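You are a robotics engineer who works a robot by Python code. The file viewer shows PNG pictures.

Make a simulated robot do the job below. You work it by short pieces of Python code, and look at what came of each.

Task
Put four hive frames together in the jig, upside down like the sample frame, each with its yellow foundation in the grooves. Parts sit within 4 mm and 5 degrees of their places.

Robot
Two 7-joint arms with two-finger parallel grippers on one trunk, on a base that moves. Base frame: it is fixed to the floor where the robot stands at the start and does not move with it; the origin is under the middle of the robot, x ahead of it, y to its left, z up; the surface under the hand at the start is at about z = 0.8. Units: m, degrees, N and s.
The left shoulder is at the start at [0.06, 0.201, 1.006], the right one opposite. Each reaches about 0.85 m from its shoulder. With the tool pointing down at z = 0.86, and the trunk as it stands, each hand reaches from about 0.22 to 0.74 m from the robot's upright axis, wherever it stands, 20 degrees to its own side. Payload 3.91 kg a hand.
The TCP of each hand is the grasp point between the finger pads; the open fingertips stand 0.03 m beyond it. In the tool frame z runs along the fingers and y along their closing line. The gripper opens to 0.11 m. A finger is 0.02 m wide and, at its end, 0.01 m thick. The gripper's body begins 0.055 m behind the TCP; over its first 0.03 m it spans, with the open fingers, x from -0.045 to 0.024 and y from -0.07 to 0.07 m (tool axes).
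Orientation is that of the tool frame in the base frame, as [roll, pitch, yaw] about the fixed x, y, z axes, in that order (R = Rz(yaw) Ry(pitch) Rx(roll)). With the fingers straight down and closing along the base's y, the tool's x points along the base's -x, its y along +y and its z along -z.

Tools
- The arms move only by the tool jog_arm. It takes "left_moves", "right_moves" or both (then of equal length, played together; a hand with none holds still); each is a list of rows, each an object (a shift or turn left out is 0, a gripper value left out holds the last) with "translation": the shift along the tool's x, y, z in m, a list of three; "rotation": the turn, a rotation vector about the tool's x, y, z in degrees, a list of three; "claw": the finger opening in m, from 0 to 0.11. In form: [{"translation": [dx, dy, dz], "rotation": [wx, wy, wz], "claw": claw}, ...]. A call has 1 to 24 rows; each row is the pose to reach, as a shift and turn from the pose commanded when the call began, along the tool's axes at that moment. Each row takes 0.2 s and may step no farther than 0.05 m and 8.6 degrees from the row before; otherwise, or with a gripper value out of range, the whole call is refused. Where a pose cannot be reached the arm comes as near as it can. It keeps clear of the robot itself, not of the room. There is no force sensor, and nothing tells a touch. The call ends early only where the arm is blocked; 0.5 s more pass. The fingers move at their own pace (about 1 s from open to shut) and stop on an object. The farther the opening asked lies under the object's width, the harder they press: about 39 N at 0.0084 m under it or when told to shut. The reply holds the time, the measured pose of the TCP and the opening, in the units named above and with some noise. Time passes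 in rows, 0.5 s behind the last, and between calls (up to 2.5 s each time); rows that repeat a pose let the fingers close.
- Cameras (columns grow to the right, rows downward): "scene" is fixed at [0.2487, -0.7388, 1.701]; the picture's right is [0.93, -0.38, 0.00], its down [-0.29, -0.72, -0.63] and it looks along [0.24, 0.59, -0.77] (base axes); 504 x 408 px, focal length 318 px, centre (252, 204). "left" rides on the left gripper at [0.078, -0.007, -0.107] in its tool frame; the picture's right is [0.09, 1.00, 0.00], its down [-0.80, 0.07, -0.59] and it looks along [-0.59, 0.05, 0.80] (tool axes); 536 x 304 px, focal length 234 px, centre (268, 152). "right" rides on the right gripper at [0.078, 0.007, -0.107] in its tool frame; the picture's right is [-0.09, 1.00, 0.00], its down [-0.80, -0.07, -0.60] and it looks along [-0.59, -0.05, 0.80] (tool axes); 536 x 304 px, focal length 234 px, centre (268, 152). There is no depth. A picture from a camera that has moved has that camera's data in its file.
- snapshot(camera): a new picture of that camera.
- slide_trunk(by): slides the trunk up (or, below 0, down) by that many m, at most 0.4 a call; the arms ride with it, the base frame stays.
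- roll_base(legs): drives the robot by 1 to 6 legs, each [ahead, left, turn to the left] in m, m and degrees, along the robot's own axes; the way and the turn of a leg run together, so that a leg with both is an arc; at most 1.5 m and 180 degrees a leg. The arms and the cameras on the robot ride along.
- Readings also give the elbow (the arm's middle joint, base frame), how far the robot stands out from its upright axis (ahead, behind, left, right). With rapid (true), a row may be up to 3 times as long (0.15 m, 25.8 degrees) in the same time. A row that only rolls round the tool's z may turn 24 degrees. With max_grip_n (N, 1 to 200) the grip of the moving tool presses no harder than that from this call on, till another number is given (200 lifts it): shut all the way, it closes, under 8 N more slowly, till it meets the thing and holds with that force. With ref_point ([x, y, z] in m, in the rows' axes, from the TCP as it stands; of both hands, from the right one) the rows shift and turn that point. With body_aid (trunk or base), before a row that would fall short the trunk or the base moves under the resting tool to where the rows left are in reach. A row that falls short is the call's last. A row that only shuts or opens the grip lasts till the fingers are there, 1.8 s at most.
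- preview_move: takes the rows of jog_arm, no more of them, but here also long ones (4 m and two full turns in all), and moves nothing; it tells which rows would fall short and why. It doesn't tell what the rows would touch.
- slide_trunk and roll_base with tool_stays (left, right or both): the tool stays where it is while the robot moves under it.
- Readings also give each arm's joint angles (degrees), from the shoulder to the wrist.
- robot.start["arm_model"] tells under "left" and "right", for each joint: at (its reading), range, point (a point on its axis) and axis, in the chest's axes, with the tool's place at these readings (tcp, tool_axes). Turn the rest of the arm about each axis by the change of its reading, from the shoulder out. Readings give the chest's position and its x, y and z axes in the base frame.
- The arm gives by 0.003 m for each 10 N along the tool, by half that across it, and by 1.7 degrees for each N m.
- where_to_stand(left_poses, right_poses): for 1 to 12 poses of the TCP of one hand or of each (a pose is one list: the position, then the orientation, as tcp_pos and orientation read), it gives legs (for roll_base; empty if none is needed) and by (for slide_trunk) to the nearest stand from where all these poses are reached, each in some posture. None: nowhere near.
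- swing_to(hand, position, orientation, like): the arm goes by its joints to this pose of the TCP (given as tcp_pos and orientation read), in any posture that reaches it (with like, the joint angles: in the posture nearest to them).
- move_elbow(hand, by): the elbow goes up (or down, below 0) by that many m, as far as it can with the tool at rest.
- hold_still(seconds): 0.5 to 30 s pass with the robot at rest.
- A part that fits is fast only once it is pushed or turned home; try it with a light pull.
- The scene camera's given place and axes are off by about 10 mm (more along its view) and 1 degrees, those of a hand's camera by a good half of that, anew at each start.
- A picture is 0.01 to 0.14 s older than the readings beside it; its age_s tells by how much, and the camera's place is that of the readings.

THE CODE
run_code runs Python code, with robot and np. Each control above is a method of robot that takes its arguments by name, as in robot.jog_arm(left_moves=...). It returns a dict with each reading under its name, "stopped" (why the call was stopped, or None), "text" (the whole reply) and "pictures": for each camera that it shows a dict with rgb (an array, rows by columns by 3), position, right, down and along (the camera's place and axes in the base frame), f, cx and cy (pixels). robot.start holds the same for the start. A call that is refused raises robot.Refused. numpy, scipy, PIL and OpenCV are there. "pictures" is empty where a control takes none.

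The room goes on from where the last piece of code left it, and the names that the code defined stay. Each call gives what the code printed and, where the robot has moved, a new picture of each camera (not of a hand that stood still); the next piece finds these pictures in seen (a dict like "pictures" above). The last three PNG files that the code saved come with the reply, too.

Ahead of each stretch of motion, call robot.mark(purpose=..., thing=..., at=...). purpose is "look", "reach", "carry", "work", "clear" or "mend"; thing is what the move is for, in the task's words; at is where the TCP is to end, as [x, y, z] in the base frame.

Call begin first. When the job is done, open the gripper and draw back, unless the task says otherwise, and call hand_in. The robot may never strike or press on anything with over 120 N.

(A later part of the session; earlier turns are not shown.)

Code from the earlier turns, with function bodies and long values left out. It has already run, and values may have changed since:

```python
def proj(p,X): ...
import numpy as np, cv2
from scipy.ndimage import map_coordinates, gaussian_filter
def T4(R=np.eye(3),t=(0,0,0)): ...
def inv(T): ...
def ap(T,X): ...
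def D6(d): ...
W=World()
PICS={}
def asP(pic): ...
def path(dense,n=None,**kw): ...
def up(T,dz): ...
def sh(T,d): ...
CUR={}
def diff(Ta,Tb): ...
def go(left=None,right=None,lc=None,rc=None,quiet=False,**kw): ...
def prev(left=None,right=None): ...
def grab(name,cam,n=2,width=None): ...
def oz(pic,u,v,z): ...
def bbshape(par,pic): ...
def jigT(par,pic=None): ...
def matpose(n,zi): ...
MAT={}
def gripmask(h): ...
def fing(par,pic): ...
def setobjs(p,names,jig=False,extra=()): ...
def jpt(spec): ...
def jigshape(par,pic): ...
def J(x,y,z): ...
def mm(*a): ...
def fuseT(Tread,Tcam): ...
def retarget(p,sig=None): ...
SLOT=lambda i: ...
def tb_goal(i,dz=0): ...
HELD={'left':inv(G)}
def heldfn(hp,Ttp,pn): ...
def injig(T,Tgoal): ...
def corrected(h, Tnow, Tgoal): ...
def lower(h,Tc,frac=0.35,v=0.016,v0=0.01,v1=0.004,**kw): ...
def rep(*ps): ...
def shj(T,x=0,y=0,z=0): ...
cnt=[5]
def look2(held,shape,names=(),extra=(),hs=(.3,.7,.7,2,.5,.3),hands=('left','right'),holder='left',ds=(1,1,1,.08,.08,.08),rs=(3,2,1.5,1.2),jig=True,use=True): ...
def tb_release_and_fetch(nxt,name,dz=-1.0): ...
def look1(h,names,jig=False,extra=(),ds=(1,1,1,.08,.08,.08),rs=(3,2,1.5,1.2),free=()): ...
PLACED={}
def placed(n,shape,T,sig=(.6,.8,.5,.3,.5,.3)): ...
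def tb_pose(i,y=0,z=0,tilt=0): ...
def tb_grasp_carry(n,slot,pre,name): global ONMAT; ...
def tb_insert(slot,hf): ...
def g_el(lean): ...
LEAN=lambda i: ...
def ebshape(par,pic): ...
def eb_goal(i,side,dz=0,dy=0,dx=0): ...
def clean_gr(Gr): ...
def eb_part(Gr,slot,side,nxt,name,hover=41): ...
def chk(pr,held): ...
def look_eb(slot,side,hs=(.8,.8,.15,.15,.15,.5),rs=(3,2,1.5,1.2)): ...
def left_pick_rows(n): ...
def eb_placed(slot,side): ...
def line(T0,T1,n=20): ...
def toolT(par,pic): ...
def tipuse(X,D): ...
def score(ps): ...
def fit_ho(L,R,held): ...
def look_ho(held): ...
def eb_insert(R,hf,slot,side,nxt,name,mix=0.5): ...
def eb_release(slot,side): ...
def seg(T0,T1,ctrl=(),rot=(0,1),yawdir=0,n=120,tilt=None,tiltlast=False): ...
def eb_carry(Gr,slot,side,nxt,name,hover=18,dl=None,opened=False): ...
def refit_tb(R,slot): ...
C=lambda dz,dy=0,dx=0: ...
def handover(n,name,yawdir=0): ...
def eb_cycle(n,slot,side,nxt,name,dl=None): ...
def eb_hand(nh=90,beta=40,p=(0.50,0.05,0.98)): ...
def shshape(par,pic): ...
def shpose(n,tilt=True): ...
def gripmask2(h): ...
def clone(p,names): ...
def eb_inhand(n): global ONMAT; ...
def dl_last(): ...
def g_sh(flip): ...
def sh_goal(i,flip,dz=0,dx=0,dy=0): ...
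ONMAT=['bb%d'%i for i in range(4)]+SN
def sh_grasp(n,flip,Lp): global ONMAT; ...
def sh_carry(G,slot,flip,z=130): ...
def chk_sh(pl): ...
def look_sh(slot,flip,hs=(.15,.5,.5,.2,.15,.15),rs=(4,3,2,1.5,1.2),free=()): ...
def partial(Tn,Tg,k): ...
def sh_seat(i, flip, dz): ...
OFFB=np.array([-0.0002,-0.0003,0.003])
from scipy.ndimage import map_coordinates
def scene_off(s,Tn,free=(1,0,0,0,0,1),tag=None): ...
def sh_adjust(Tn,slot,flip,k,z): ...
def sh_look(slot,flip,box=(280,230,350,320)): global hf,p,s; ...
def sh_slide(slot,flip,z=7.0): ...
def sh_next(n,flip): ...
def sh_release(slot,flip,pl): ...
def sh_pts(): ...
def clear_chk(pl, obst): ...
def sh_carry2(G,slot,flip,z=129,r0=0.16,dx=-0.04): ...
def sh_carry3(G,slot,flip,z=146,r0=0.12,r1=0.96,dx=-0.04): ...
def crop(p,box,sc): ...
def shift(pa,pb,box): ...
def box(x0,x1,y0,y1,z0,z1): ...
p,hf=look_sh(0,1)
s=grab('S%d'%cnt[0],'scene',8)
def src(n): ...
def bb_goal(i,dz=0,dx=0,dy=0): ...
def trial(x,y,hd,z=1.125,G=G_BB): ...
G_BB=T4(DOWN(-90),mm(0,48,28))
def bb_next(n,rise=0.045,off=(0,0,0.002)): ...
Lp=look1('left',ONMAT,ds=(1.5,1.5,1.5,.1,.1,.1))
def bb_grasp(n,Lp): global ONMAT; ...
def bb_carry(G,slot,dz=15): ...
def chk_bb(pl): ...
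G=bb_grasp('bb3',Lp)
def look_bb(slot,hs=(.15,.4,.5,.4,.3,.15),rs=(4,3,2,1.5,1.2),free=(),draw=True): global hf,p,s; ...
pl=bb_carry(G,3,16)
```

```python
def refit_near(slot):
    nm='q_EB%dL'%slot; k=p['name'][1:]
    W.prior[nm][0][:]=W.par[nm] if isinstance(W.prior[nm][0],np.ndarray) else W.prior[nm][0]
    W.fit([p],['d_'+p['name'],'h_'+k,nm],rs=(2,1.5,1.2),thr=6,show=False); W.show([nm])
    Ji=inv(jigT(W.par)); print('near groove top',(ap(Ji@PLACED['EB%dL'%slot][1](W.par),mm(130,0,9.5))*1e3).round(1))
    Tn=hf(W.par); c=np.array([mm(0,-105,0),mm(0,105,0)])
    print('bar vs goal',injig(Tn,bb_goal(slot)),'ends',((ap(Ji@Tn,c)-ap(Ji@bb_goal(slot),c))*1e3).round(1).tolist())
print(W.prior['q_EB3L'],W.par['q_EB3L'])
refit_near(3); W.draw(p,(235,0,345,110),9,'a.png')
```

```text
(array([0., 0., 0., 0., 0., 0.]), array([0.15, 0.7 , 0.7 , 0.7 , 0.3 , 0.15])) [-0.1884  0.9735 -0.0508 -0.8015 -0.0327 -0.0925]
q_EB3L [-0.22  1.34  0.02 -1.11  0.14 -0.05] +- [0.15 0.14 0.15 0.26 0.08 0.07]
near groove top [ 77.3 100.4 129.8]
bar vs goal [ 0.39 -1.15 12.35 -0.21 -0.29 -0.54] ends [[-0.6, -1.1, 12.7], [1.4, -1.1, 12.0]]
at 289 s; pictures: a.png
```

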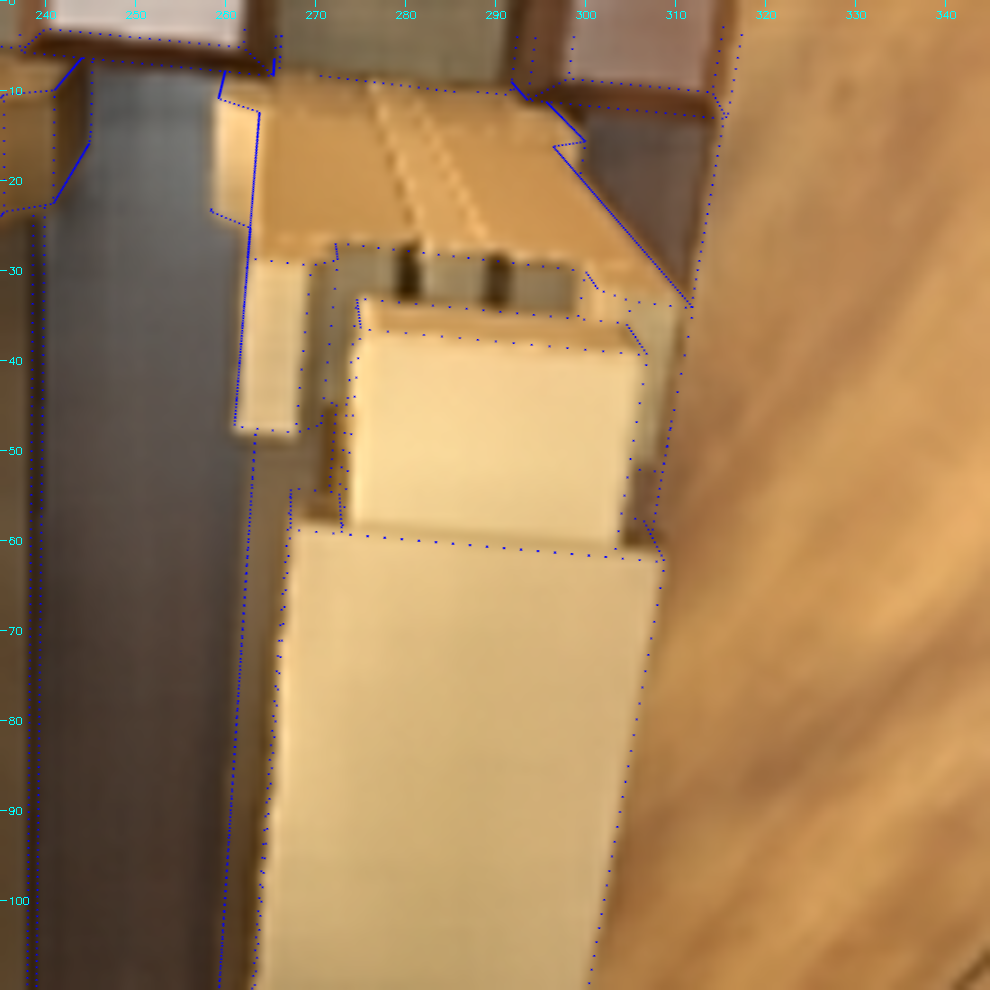

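```python
def bb_adjust(slot,k,dz):
    Tn=hf(W.par); zn=injig(Tn,bb_goal(slot))[2]; P=T4(t=mm(0,0,0)); Tp=partial(Tn,bb_goal(slot,zn),k); return up(corrected('left',Tn,Tp),(dz-zn)*1e-3),zn
Tc,zn=bb_adjust(3,0.8,7.0)
go([up(Tc,(zn-7-0.7)*1e-3),up(Tc,0.0028),Tc])
look_bb(3)
```

```text
t=289.7 left rows 3 read-cmd [-0.86  1.67  2.25 -0.29 -0.21 -0.08] w 0.021 q [31.3, 55.7, 37.5, 52.9, -51.4, 79.2, 13.1]
rms: [('L114', 1634, 0.49)]
h_114 [ 0.02 -0.29 -0.55 -0.13 -0.26  0.04] +- [0.06 0.13 0.35 0.35 0.27 0.09]
L114 read-vis [-0.9   2.05  2.64  0.13 -0.1   0.26] cam-vis [ 1.54 -0.99  0.66  0.14 -0.15  0.22] vis-cmd [ 0.03 -0.39 -0.39 -0.42 -0.11 -0.34]
bar vs goal [-0.17  0.05  7.19 -0.38  0.06 -0.02] ends [[-0.2, 0.0, 7.9], [-0.1, 0.0, 6.5]]
at 290 s; pictures: scene, left, a.png, b.png, c.png
```

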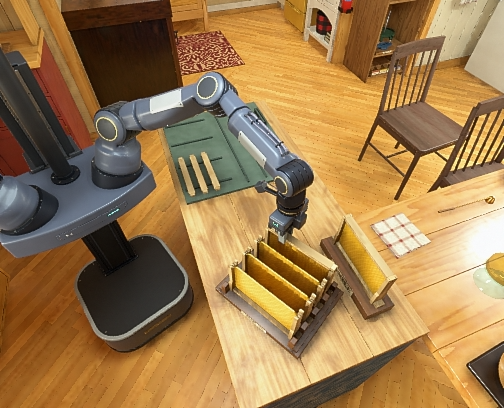

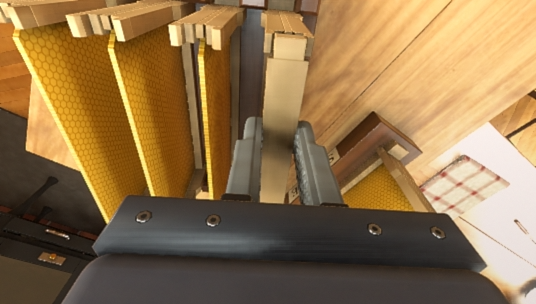

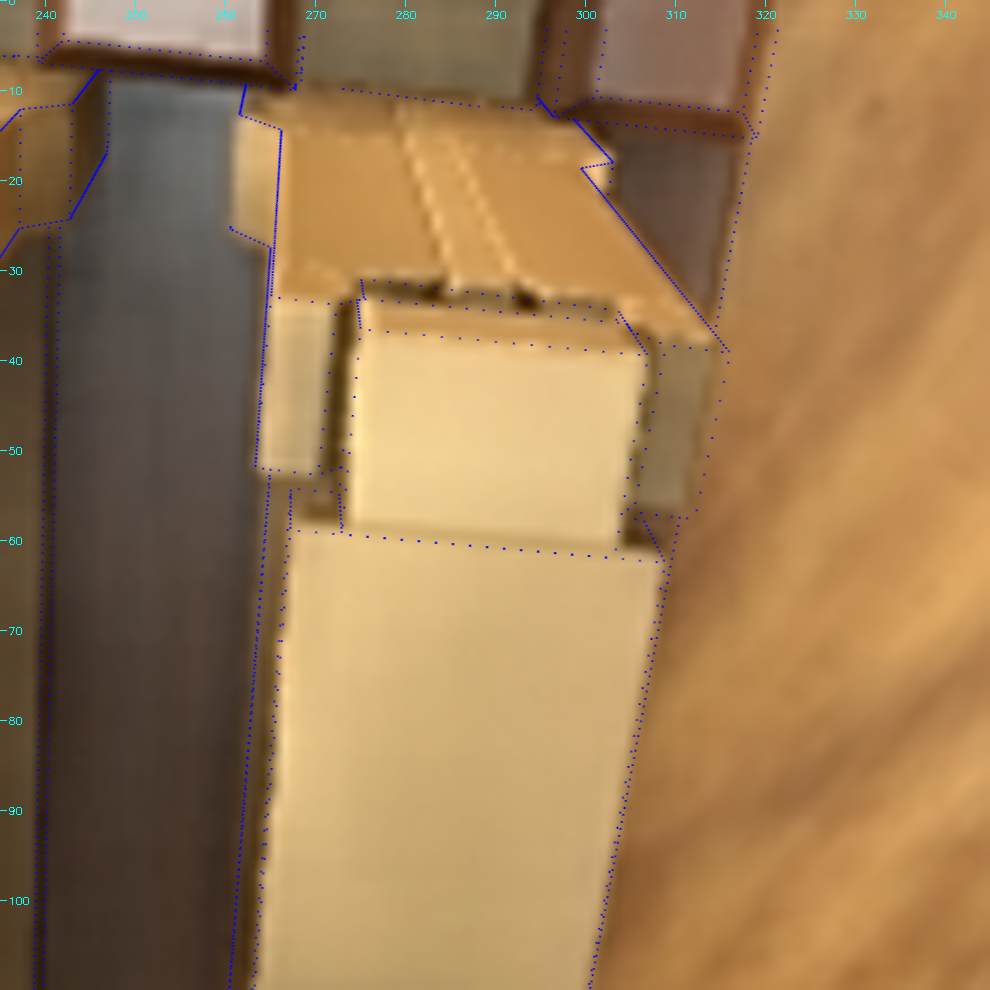

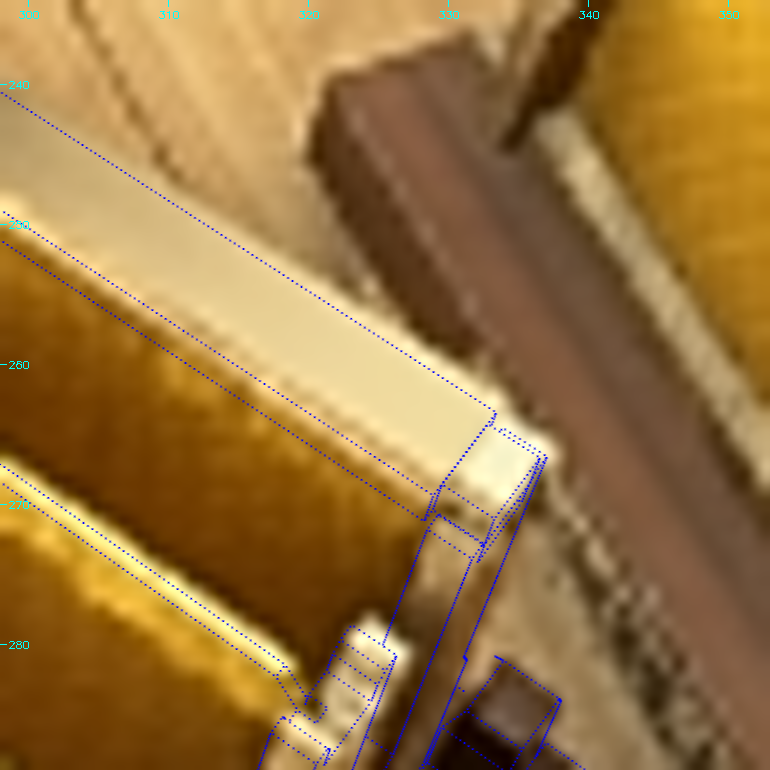

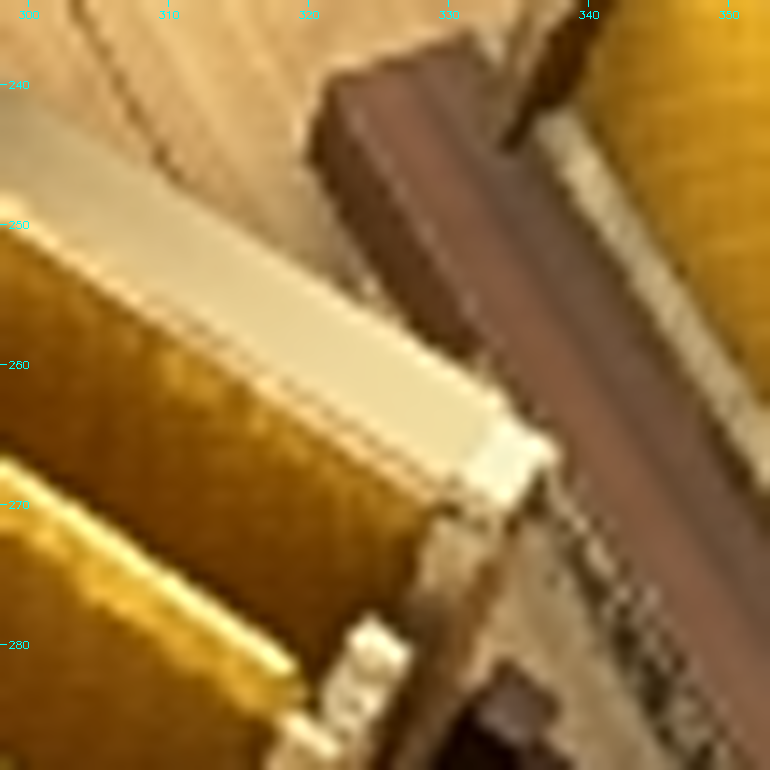

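```python
src('pj'); src('asP'); src('proj')
def shift2(pa,pb,bx,ch=2,R=3):
    x0,y0,x1,y1=bx; A=gaussian_filter(pa['rgb'][...,ch].astype(np.float32),.6); B=gaussian_filter(pb['rgb'][...,ch].astype(np.float32),.6)
    yy,xx=np.mgrid[y0:y1,x0:x1]; a=A[y0:y1,x0:x1].ravel(); best=(-1,)
    for du in np.arange(-R,R+.01,.05):
        for dv in np.arange(-R,R+.01,.05):
            b=map_coordinates(B,[yy+dv,xx+du],order=1).ravel(); best=max(best,(np.corrcoef(a,b)[0,1],du,dv))
    return np.round(best,2)
print(shift2(PICS['S113'],PICS['S114'],(330,259,340,268)))
P=asP(PICS['S114'])
X=[ap([o for o in PICS['L%d'%k]['objs'] if o[0]=='bb'][0][1](W.par),mm(8,-105,9.7)) for k in (113,114)]
print([np.round(proj(P,x),2) for x in X])
for d in ((1,0,0),(0,1,0),(0,0,1)): print(d,np.round(np.array(proj(P,X[1]+jigT(W.par)[:3,:3]@mm(*d)))-np.array(proj(P,X[1])),2))
```

```text
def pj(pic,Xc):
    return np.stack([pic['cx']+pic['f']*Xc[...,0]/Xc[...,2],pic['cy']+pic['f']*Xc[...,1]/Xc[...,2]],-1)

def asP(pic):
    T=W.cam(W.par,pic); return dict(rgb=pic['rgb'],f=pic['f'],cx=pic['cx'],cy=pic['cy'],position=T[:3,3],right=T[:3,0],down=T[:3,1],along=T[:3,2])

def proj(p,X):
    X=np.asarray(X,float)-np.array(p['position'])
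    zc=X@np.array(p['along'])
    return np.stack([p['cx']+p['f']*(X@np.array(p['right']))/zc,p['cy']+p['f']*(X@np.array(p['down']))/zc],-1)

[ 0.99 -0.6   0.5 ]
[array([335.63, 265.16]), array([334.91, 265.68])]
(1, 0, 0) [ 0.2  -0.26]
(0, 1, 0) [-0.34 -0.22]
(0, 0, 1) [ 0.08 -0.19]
at 290 s; pictures: none, as the robot has not moved
```

```python
Tc,zn=bb_adjust(3,0.3,-2.0)
go([up(Tc,0.0062),up(Tc,0.003),Tc])
look_bb(3)
```

```text
t=290.6 left rows 3 read-cmd [-0.93 -0.38  2.34 -0.35 -0.33 -0.09] w 0.021 q [31.4, 56.3, 37.1, 53.3, -51.6, 78.3, 13.3]
rms: [('L115', 1351, 0.52)]
h_115 [-0.02 -0.2  -0.3  -0.07  0.01 -0.05] +- [0.1  0.13 0.42 0.35 0.3  0.11]
L115 read-vis [-0.21  0.54  1.68  0.05 -0.2   0.32] cam-vis [ 0.33 -0.96  0.16  0.08 -0.07  0.18] vis-cmd [-0.72 -0.92  0.66 -0.41 -0.14 -0.41]
bar vs goal [-1.2  -0.01 -0.75 -0.22  0.28 -0.16] ends [[-1.5, -0.0, -0.4], [-0.9, -0.0, -1.1]]
at 291 s; pictures: scene, left, a.png, b.png, c.png
```

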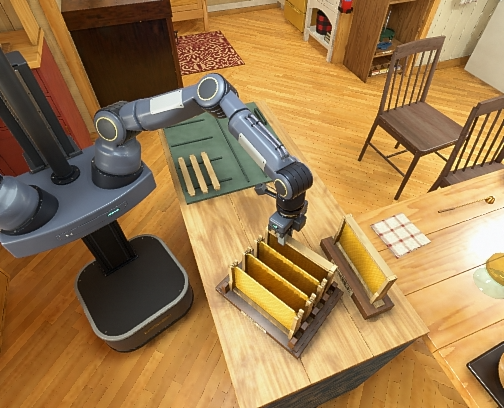

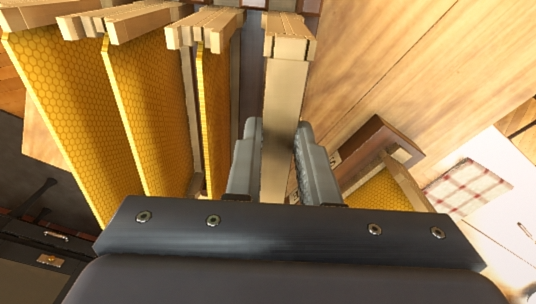

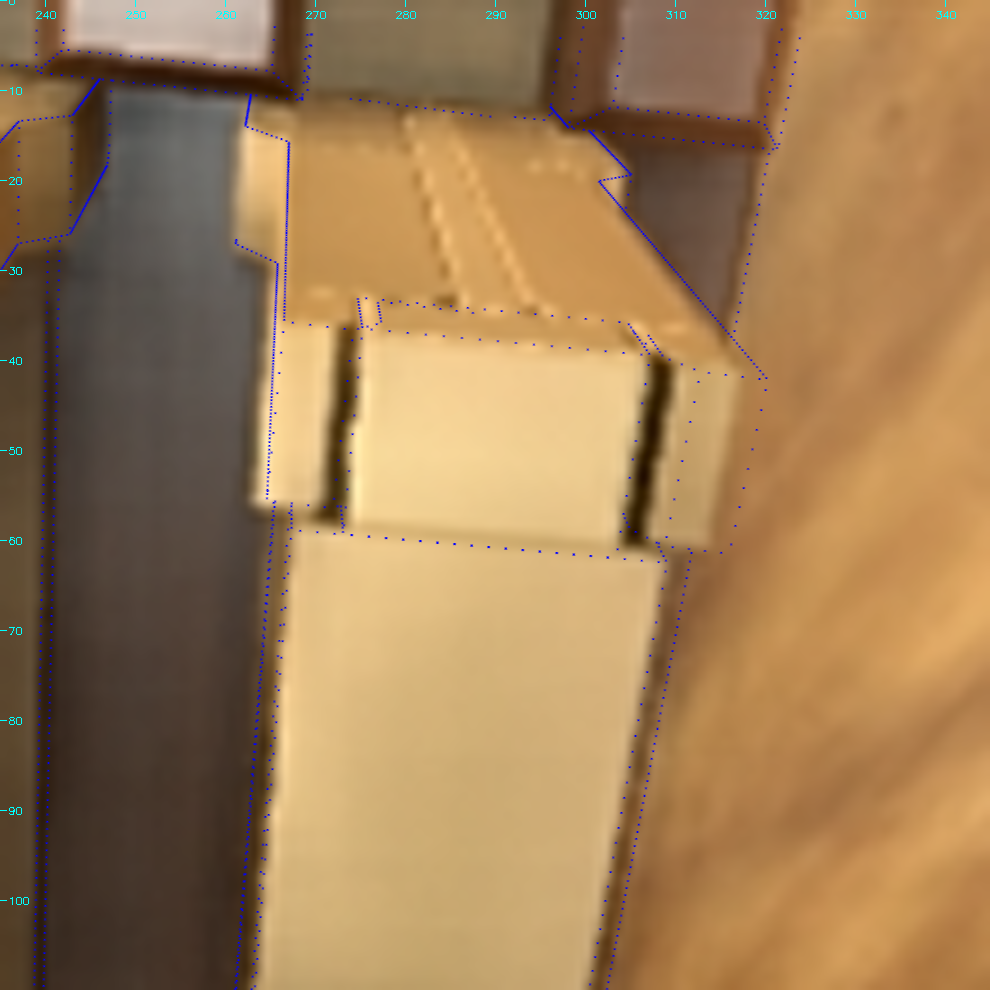

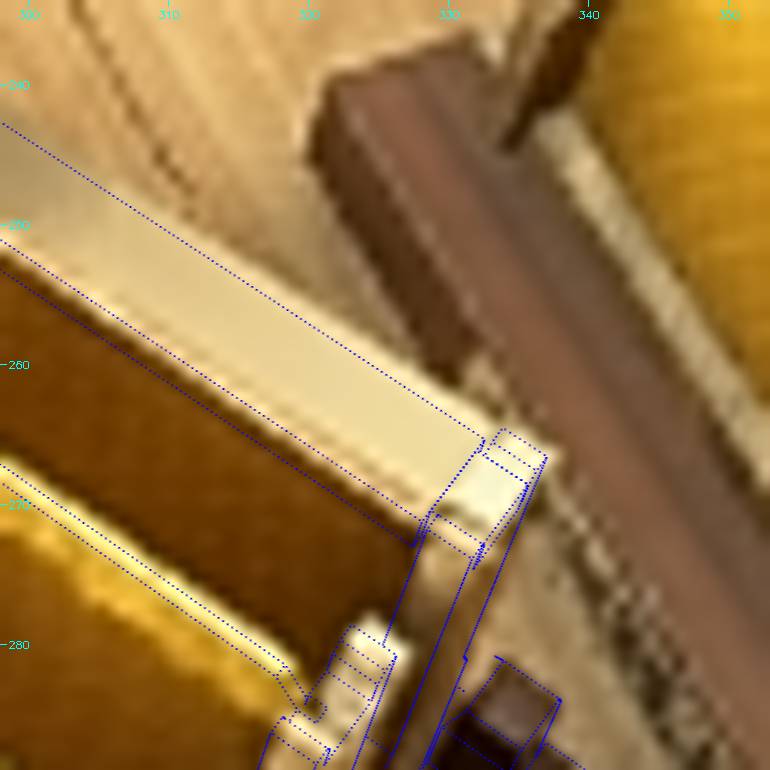

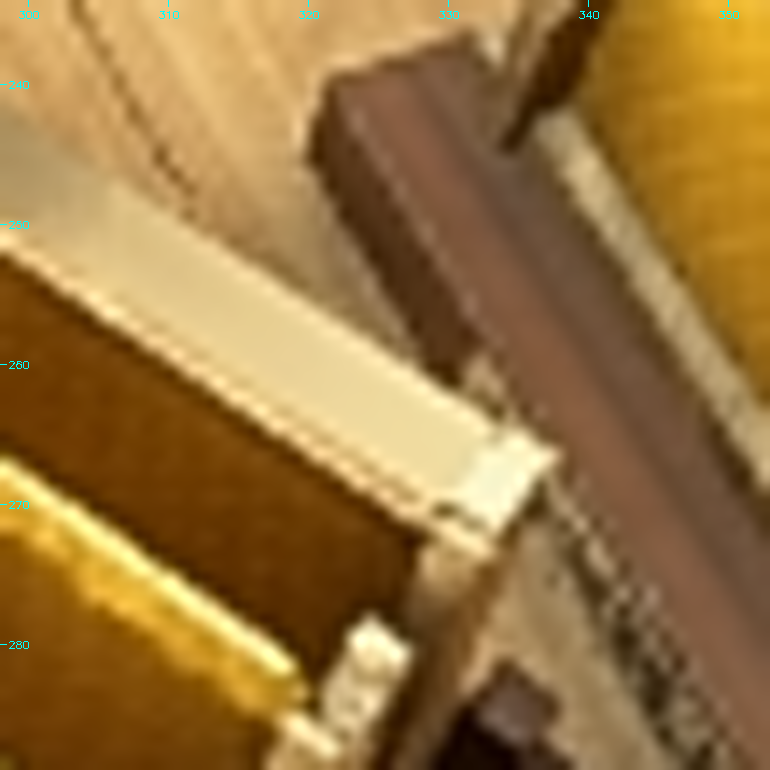

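```python
def bb_release(slot,push=0.0):
    c=up(CUR['left'],-push)
    robot.mark(purpose='clear',thing='bottom bar',at=up(c,0.04)[:3,3].round(3).tolist())
    go([c,c] if push else [c],lc=[None,0.036] if push else [0.036])
    placed('BB%d'%slot,'bb',bb_goal(slot),sig=(.8,.8,1.5,.6,.6,.3))
    p=look1('left',[],True,list(PLACED.values()),ds=(1.5,1.5,1.5,.1,.1,.1),free=['q_BB%d'%slot]); W.show(['q_BB%d'%slot])
    W.draw(p,(235,0,345,110),9,'a.png',model=False)
bb_release(3,0.002)
s=grab('S%d'%cnt[0],'scene',8); setobjs(s,[],True,list(PLACED.values())); W.draw(s,(298,234,353,289),14,'b.png',model=False)
pl=bb_next('bb2',rise=0.03,off=(0.001,0,0.001))
for T in pl[:5]: print(T[:3,3].round(3),(ap(inv(jigT(W.par)),T[:3,3])*1e3).round())
prev(pl)
```

```text
t=291.5 left rows 2 read-cmd [-1.03 -0.18  2.74 -0.27  0.16 -0.19] w 0.0363 q [31.5, 56.7, 37.2, 52.7, -51.3, 78.6, 12.9]
rms: [('L116', 1553, 0.42)]
L116 read-vis [-1.13 -0.55  0.2   0.25 -0.24  0.07] cam-vis [ 0.52 -0.75 -0.74  0.15 -0.11  0.14] vis-cmd [ 0.1   0.37  2.55 -0.52  0.4  -0.26]
q_BB3 [ 0.15  0.36 -0.5  -0.28 -0.38 -0.15] +- [0.09 0.17 0.94 0.46 0.35 0.06]
[ 0.526 -0.304  0.995] [ 78.  50. 174.]
[ 0.525 -0.295  1.019] [ 81.  58. 198.]
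[ 0.519 -0.258  1.028] [ 93.  94. 207.]
[ 0.513 -0.212  1.03 ] [108. 138. 209.]
[ 0.506 -0.166  1.028] [123. 182. 207.]
every row is in reach
at 292 s; pictures: scene, left, a.png, b.png
```

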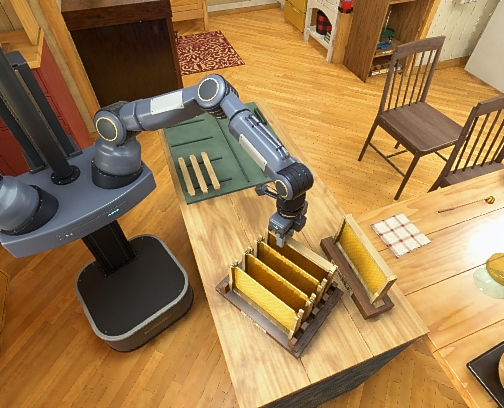

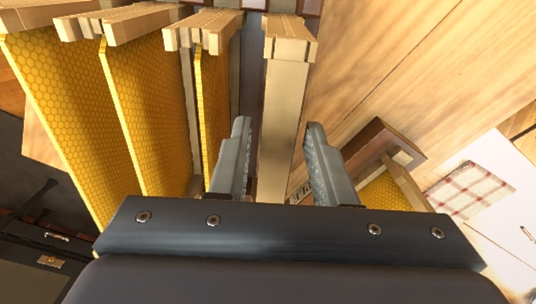

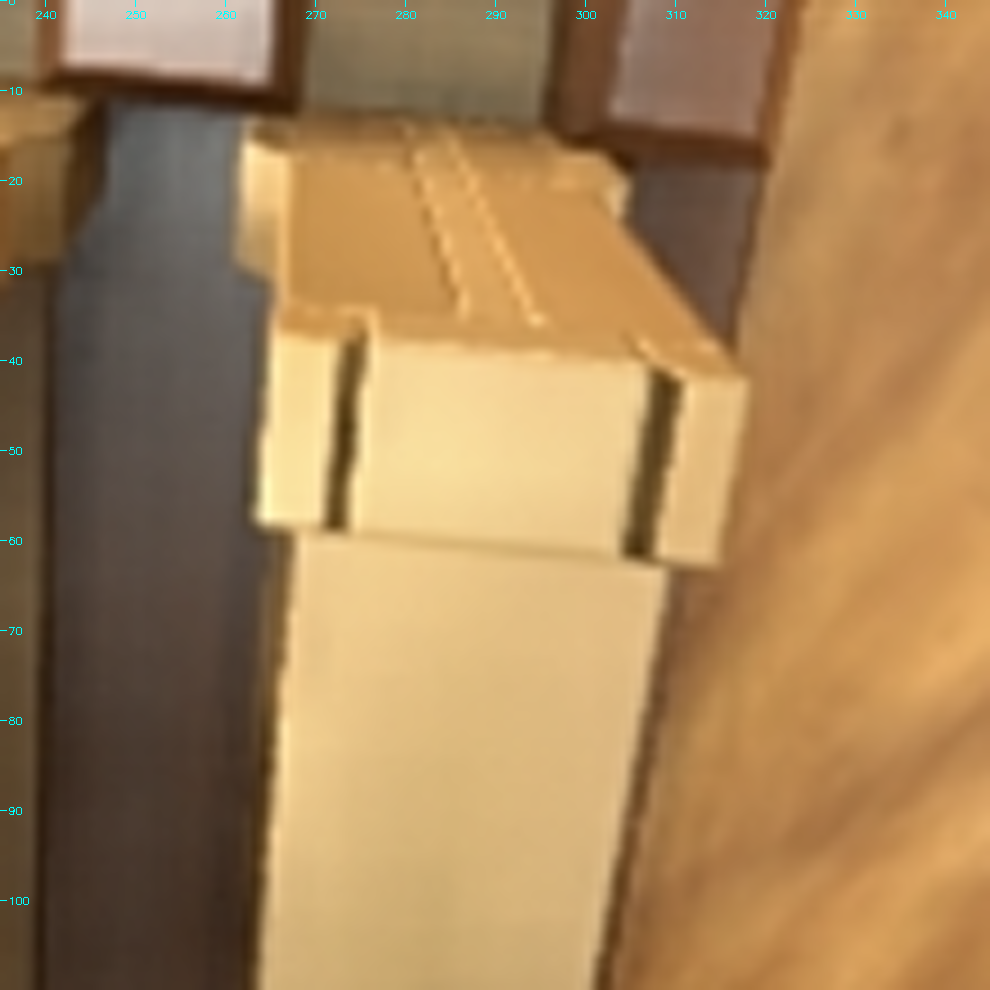

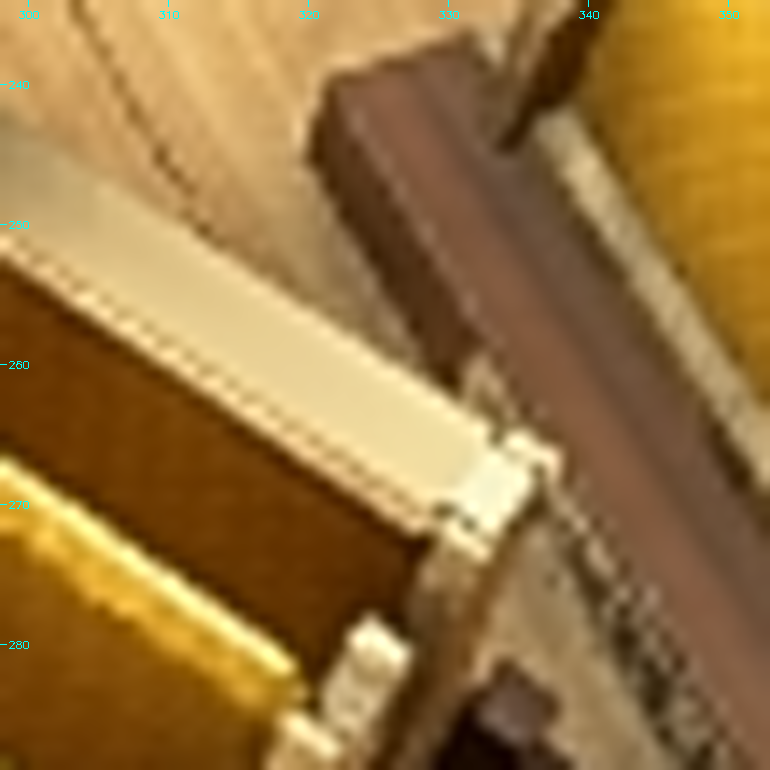

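```python
robot.mark(purpose='reach',thing='second bottom bar',at=(MAT['bb2'][1](W.par)@G_BB)[:3,3].round(3).tolist())
go(pl)
Lp=look1('left',ONMAT,ds=(1.5,1.5,1.5,.1,.1,.1))
W.draw(Lp,(100,0,380,210),4,'b.png')
print(diff(toolT(W.par,Lp),MAT['bb2'][1](W.par)@G_BB).round(2))
```

```text
t=295.2 left rows 16 read-cmd [ 1.2  -0.18 -0.13 -0.2   0.11 -0.12] w 0.0363 q [105.9, 22.1, 22.6, 130.4, -46.6, 12.9, -60.7]
rms: [('L117', 776, 0.24)]
L117 read-vis [-0.49 -0.09  0.37  0.01 -0.07 -0.04] cam-vis [ 1.45 -1.69 -2.34 -0.01 -0.13  0.01] vis-cmd [ 1.69 -0.09 -0.51 -0.21  0.17 -0.08]
[ 0.69 -0.09 22.49 -0.21  0.17 -0.08]
at 295 s; pictures: scene, left, b.png
```

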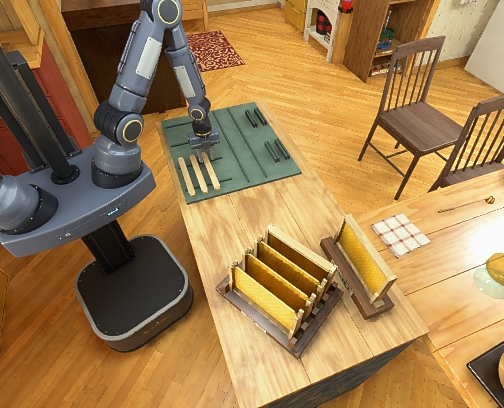

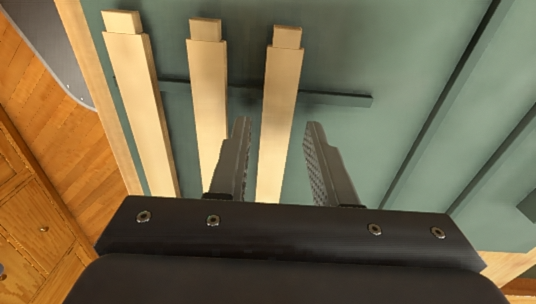

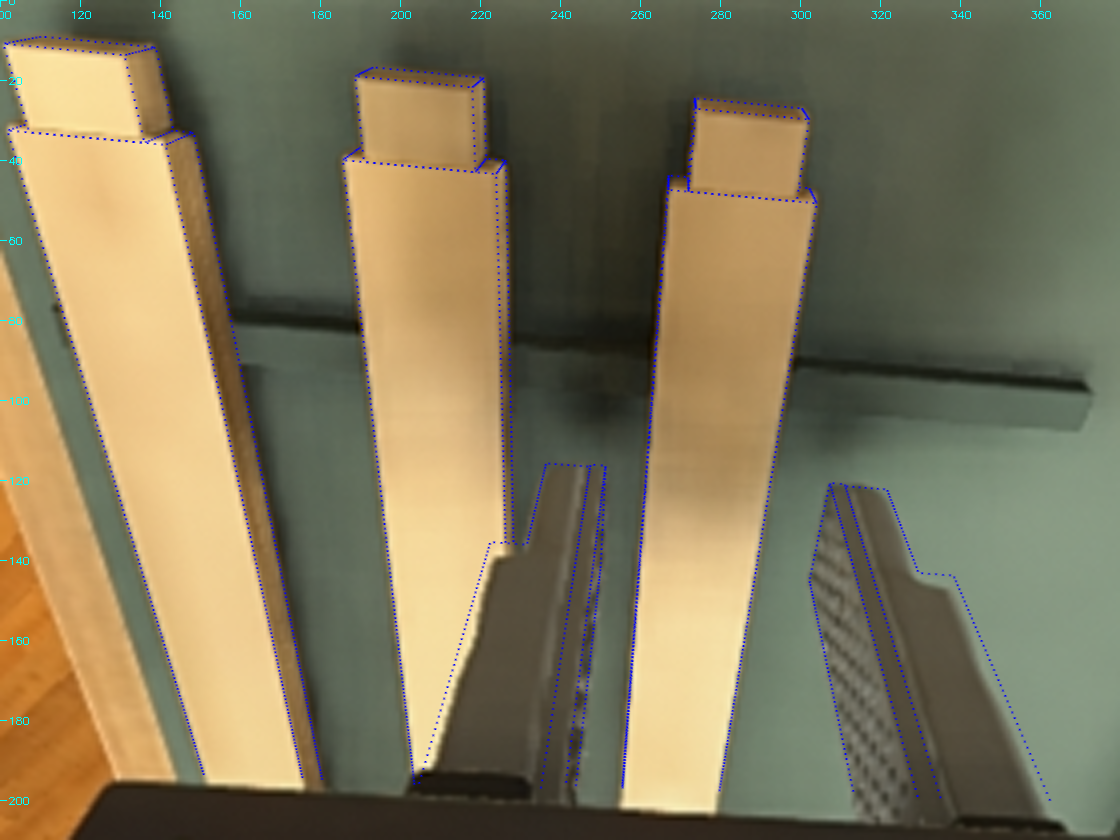

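```python
G=bb_grasp('bb2',Lp)
OFFB=np.array([0.0003,-0.0005,0.0005])
pl=bb_carry(G,2,14); chk_bb(pl); prev(pl)
```

```text
t=297.0 left rows 5 read-cmd [ 0.09 -0.26  1.47 -0.22 -0.23 -0.2 ] w 0.0212 q [95.1, 25.6, 10.2, 130.1, -53.9, 6.8, -52.6]
rms: [('L118', 606, 0.24)]
L118 read-vis [-1.26 -0.83  0.15 -0.09  0.12 -0.07] cam-vis [-0.52 -1.86 -1.24  0.03  0.05 -0.12] vis-cmd [ 1.35  0.57  1.32 -0.13 -0.34 -0.13]
grasp vs plan [-0.09  0.88  1.32  0.09 -0.51 -0.22] moved [-0.13 -0.23  0.17]
[0.448 0.226 0.863] [[172.0, 418.0, 12.0], [278.0, 611.0, 12.0]]
[0.448 0.222 0.889] [[171.0, 415.0, 38.0], [276.0, 608.0, 39.0]]
[0.449 0.205 0.921] [[164.0, 399.0, 70.0], [269.0, 592.0, 71.0]]
[0.451 0.171 0.952] [[153.0, 367.0, 101.0], [255.0, 561.0, 102.0]]
[0.453 0.13  0.975] [[141.0, 327.0, 125.0], [237.0, 525.0, 125.0]]
[0.456 0.087 0.993] [[130.0, 284.0, 143.0], [217.0, 486.0, 143.0]]
[0.459 0.042 1.007] [[118.0, 240.0, 157.0], [197.0, 446.0, 157.0]]
[ 0.461 -0.004  1.018] [[106.0, 196.0, 167.0], [176.0, 405.0, 168.0]]
[ 0.464 -0.05   1.026] [[95.0, 151.0, 175.0], [155.0, 363.0, 176.0]]
[ 0.467 -0.097  1.032] [[83.0, 107.0, 181.0], [133.0, 321.0, 181.0]]
[ 0.47  -0.144  1.035] [[72.0, 62.0, 185.0], [111.0, 278.0, 185.0]]
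[ 0.472 -0.19   1.036] [[61.0, 18.0, 185.0], [90.0, 236.0, 185.0]]
[ 0.475 -0.237  1.033] [[50.0, -26.0, 183.0], [68.0, 193.0, 183.0]]
[ 0.478 -0.278  1.027] [[40.0, -64.0, 177.0], [49.0, 156.0, 177.0]]
[ 0.48  -0.308  1.017] [[33.0, -91.0, 167.0], [35.0, 129.0, 167.0]]
[ 0.48  -0.324  1.005] [[27.0, -106.0, 154.0], [28.0, 114.0, 154.0]]
[ 0.481 -0.328  0.994] [[26.0, -109.0, 144.0], [27.0, 111.0, 144.0]]
every row is in reach
at 297 s; pictures: scene, left, a.png
```

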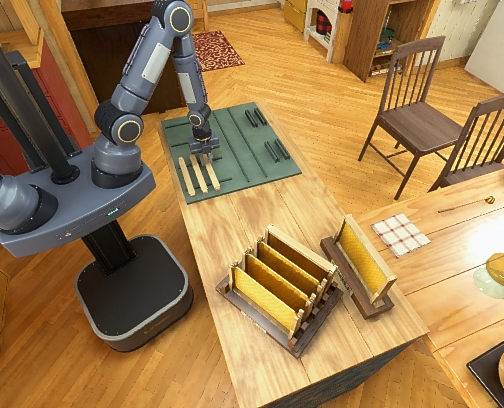

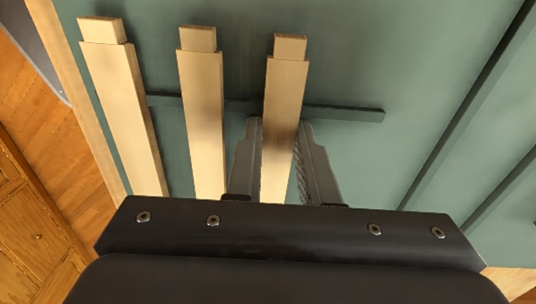

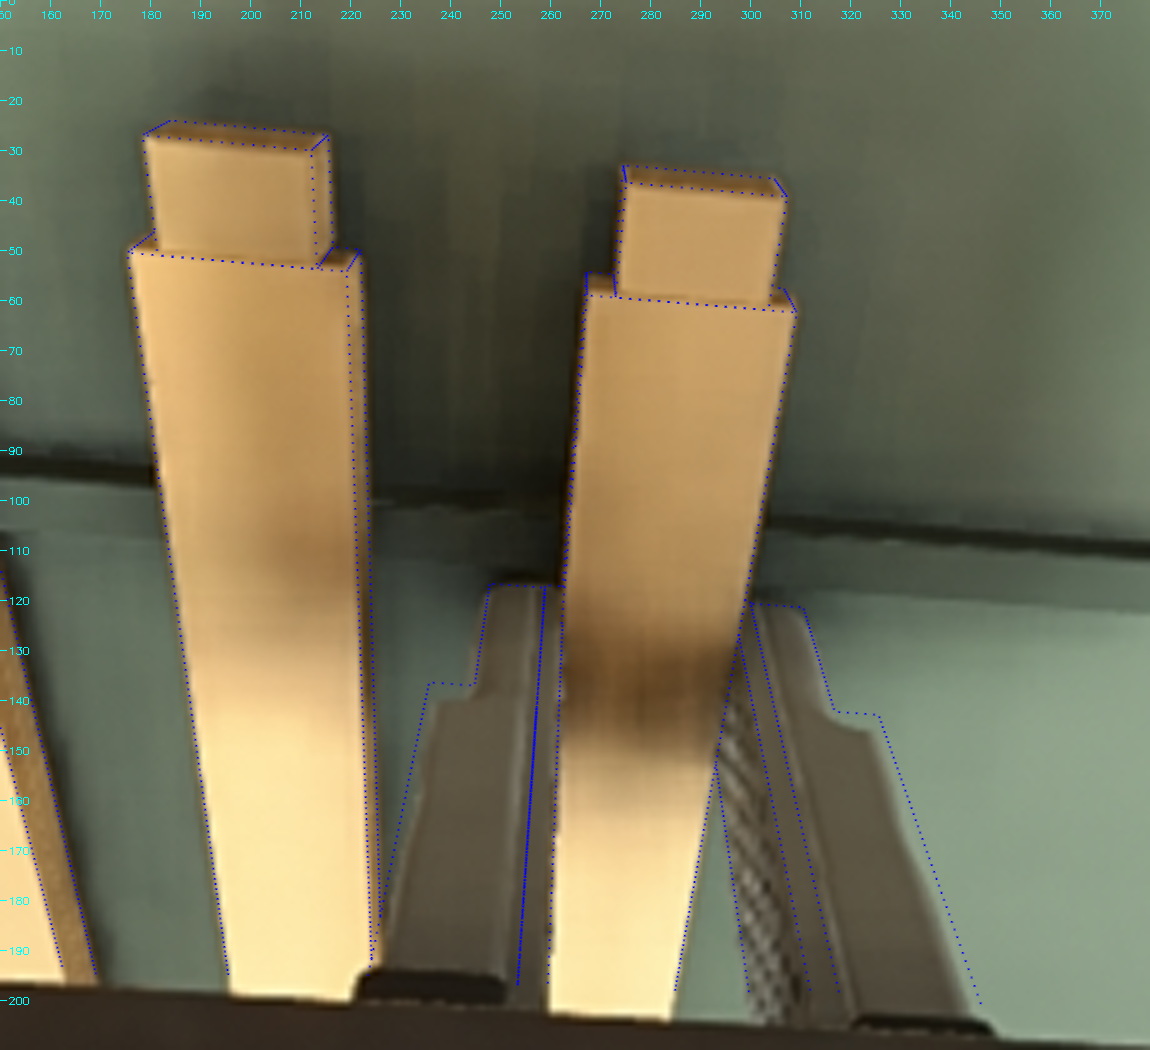

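```python
robot.mark(purpose='carry',thing='second bottom bar',at=(bb_goal(2)@G)[:3,3].round(3).tolist())
go(pl)
look_bb(2); refit_near(2); W.draw(p,(235,0,345,110),9,'a.png')
```

```text
t=300.9 left rows 17 read-cmd [-0.9   0.25  1.96 -0.18 -0.07 -0.17] w 0.0212 q [27.4, 56.7, 40.2, 54.6, -54.2, 80.6, 18.8]
rms: [('L119', 1851, 0.53)]
h_119 [-0.02  0.06 -0.33 -0.22 -0.2  -0.08] +- [0.07 0.1  0.37 0.31 0.27 0.1 ]
L119 read-vis [-0.69  0.04 -0.19  0.12 -0.35  0.01] cam-vis [-0.63 -1.28 -1.81  0.07 -0.24  0.01] vis-cmd [-0.21  0.21  2.15 -0.3   0.28 -0.18]
bar vs goal [-0.55  0.83 15.63 -0.36  0.19 -0.26] ends [[-1.0, 0.8, 16.3], [-0.1, 0.8, 15.0]]
q_EB2L [-0.06 -0.2   0.77  0.16  0.04 -0.13] +- [0.15 0.13 0.15 0.27 0.08 0.06]
near groove top [ 26.9  99.3 129.9]
bar vs goal [-0.59  1.04 15.37 -0.19  0.17 -0.26] ends [[-1.1, 1.0, 15.7], [-0.1, 1.0, 15.0]]
at 301 s; pictures: scene, left, b.png, c.png, a.png
```

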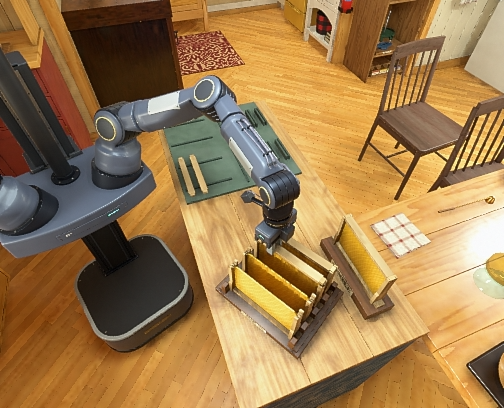

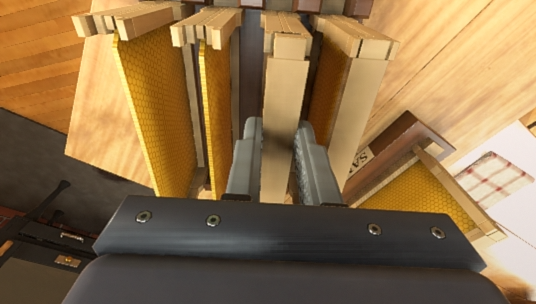

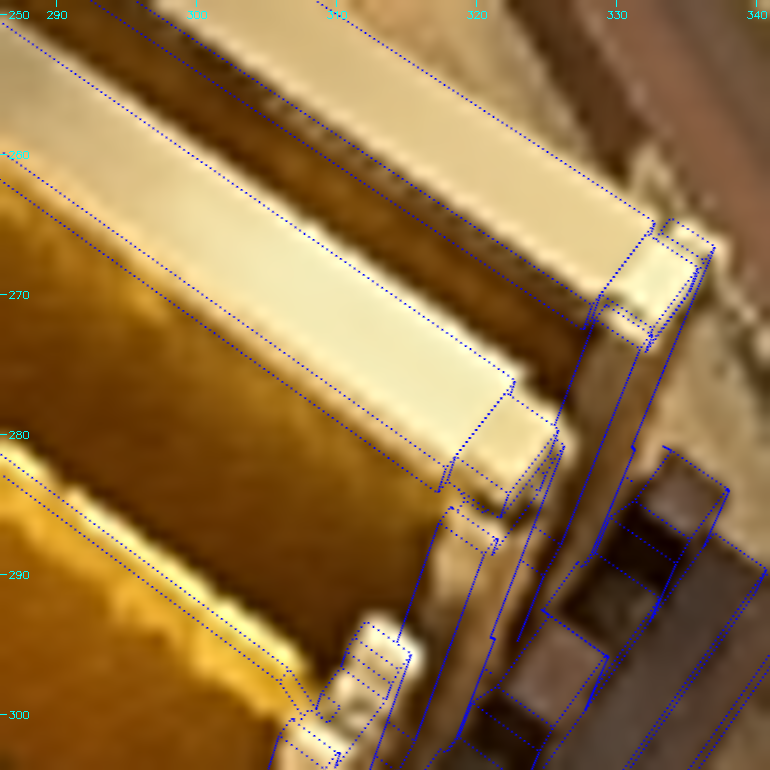

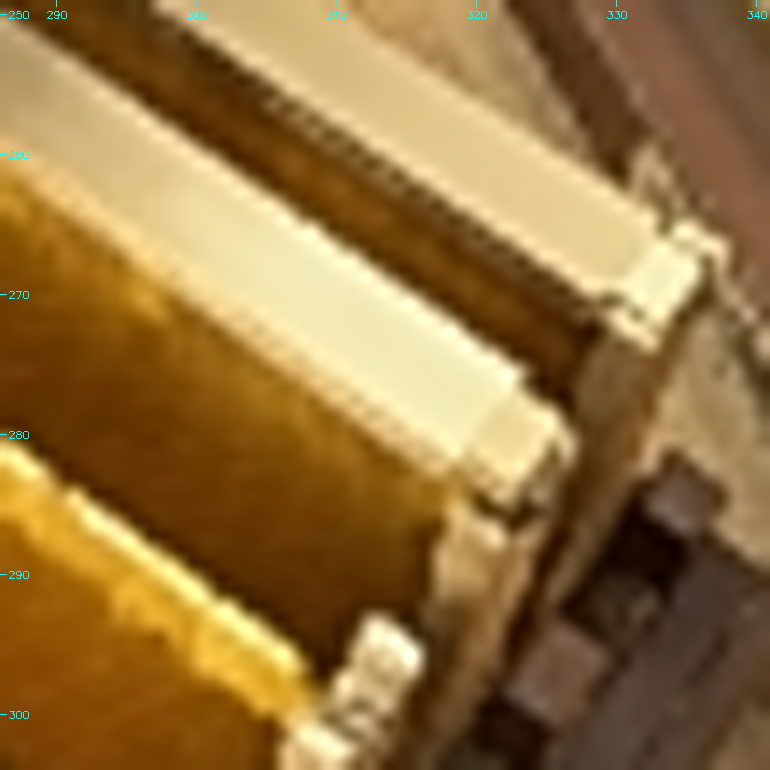

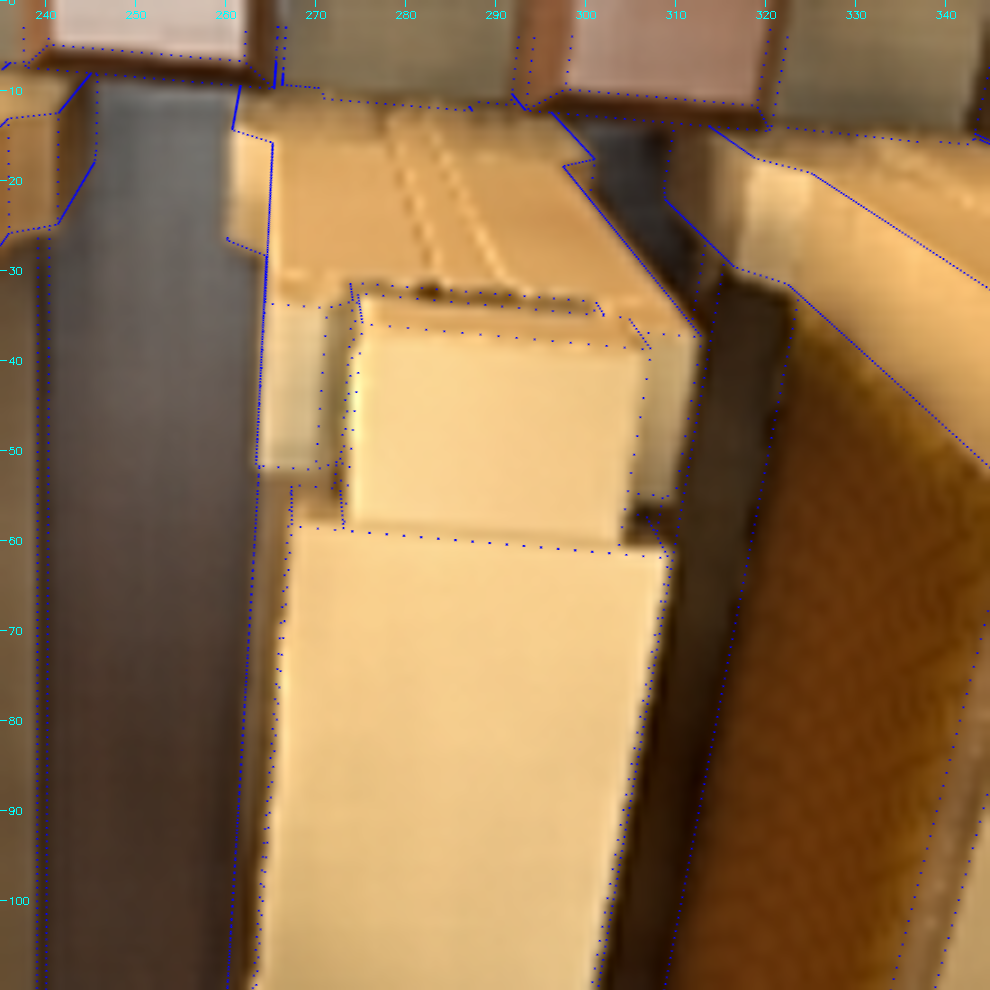

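```python
Tc,zn=bb_adjust(2,0.8,7.0)
go([up(Tc,(zn-7-2)*1e-3),up(Tc,0.0035),Tc])
look_bb(2)
```

```text
t=301.9 left rows 3 read-cmd [-1.02  0.65  3.2  -0.11  0.11 -0.08] w 0.0212 q [27.3, 57.6, 39.7, 54.1, -54.3, 80.3, 18.9]
rms: [('L120', 1731, 0.43)]
h_120 [-0.04  0.18 -0.31 -0.03 -0.21 -0.06] +- [0.07 0.14 0.41 0.37 0.27 0.11]
L120 read-vis [-0.59  0.91  0.23  0.04 -0.27  0.06] cam-vis [ 0.17 -1.38 -0.4   0.03 -0.36  0.09] vis-cmd [-0.43 -0.26  2.97 -0.15  0.38 -0.13]
bar vs goal [-0.45  0.21  7.77  0.16  0.06  0.  ] ends [[-0.4, 0.2, 7.5], [-0.5, 0.2, 8.1]]
at 302 s; pictures: scene, left, a.png, b.png, c.png
```

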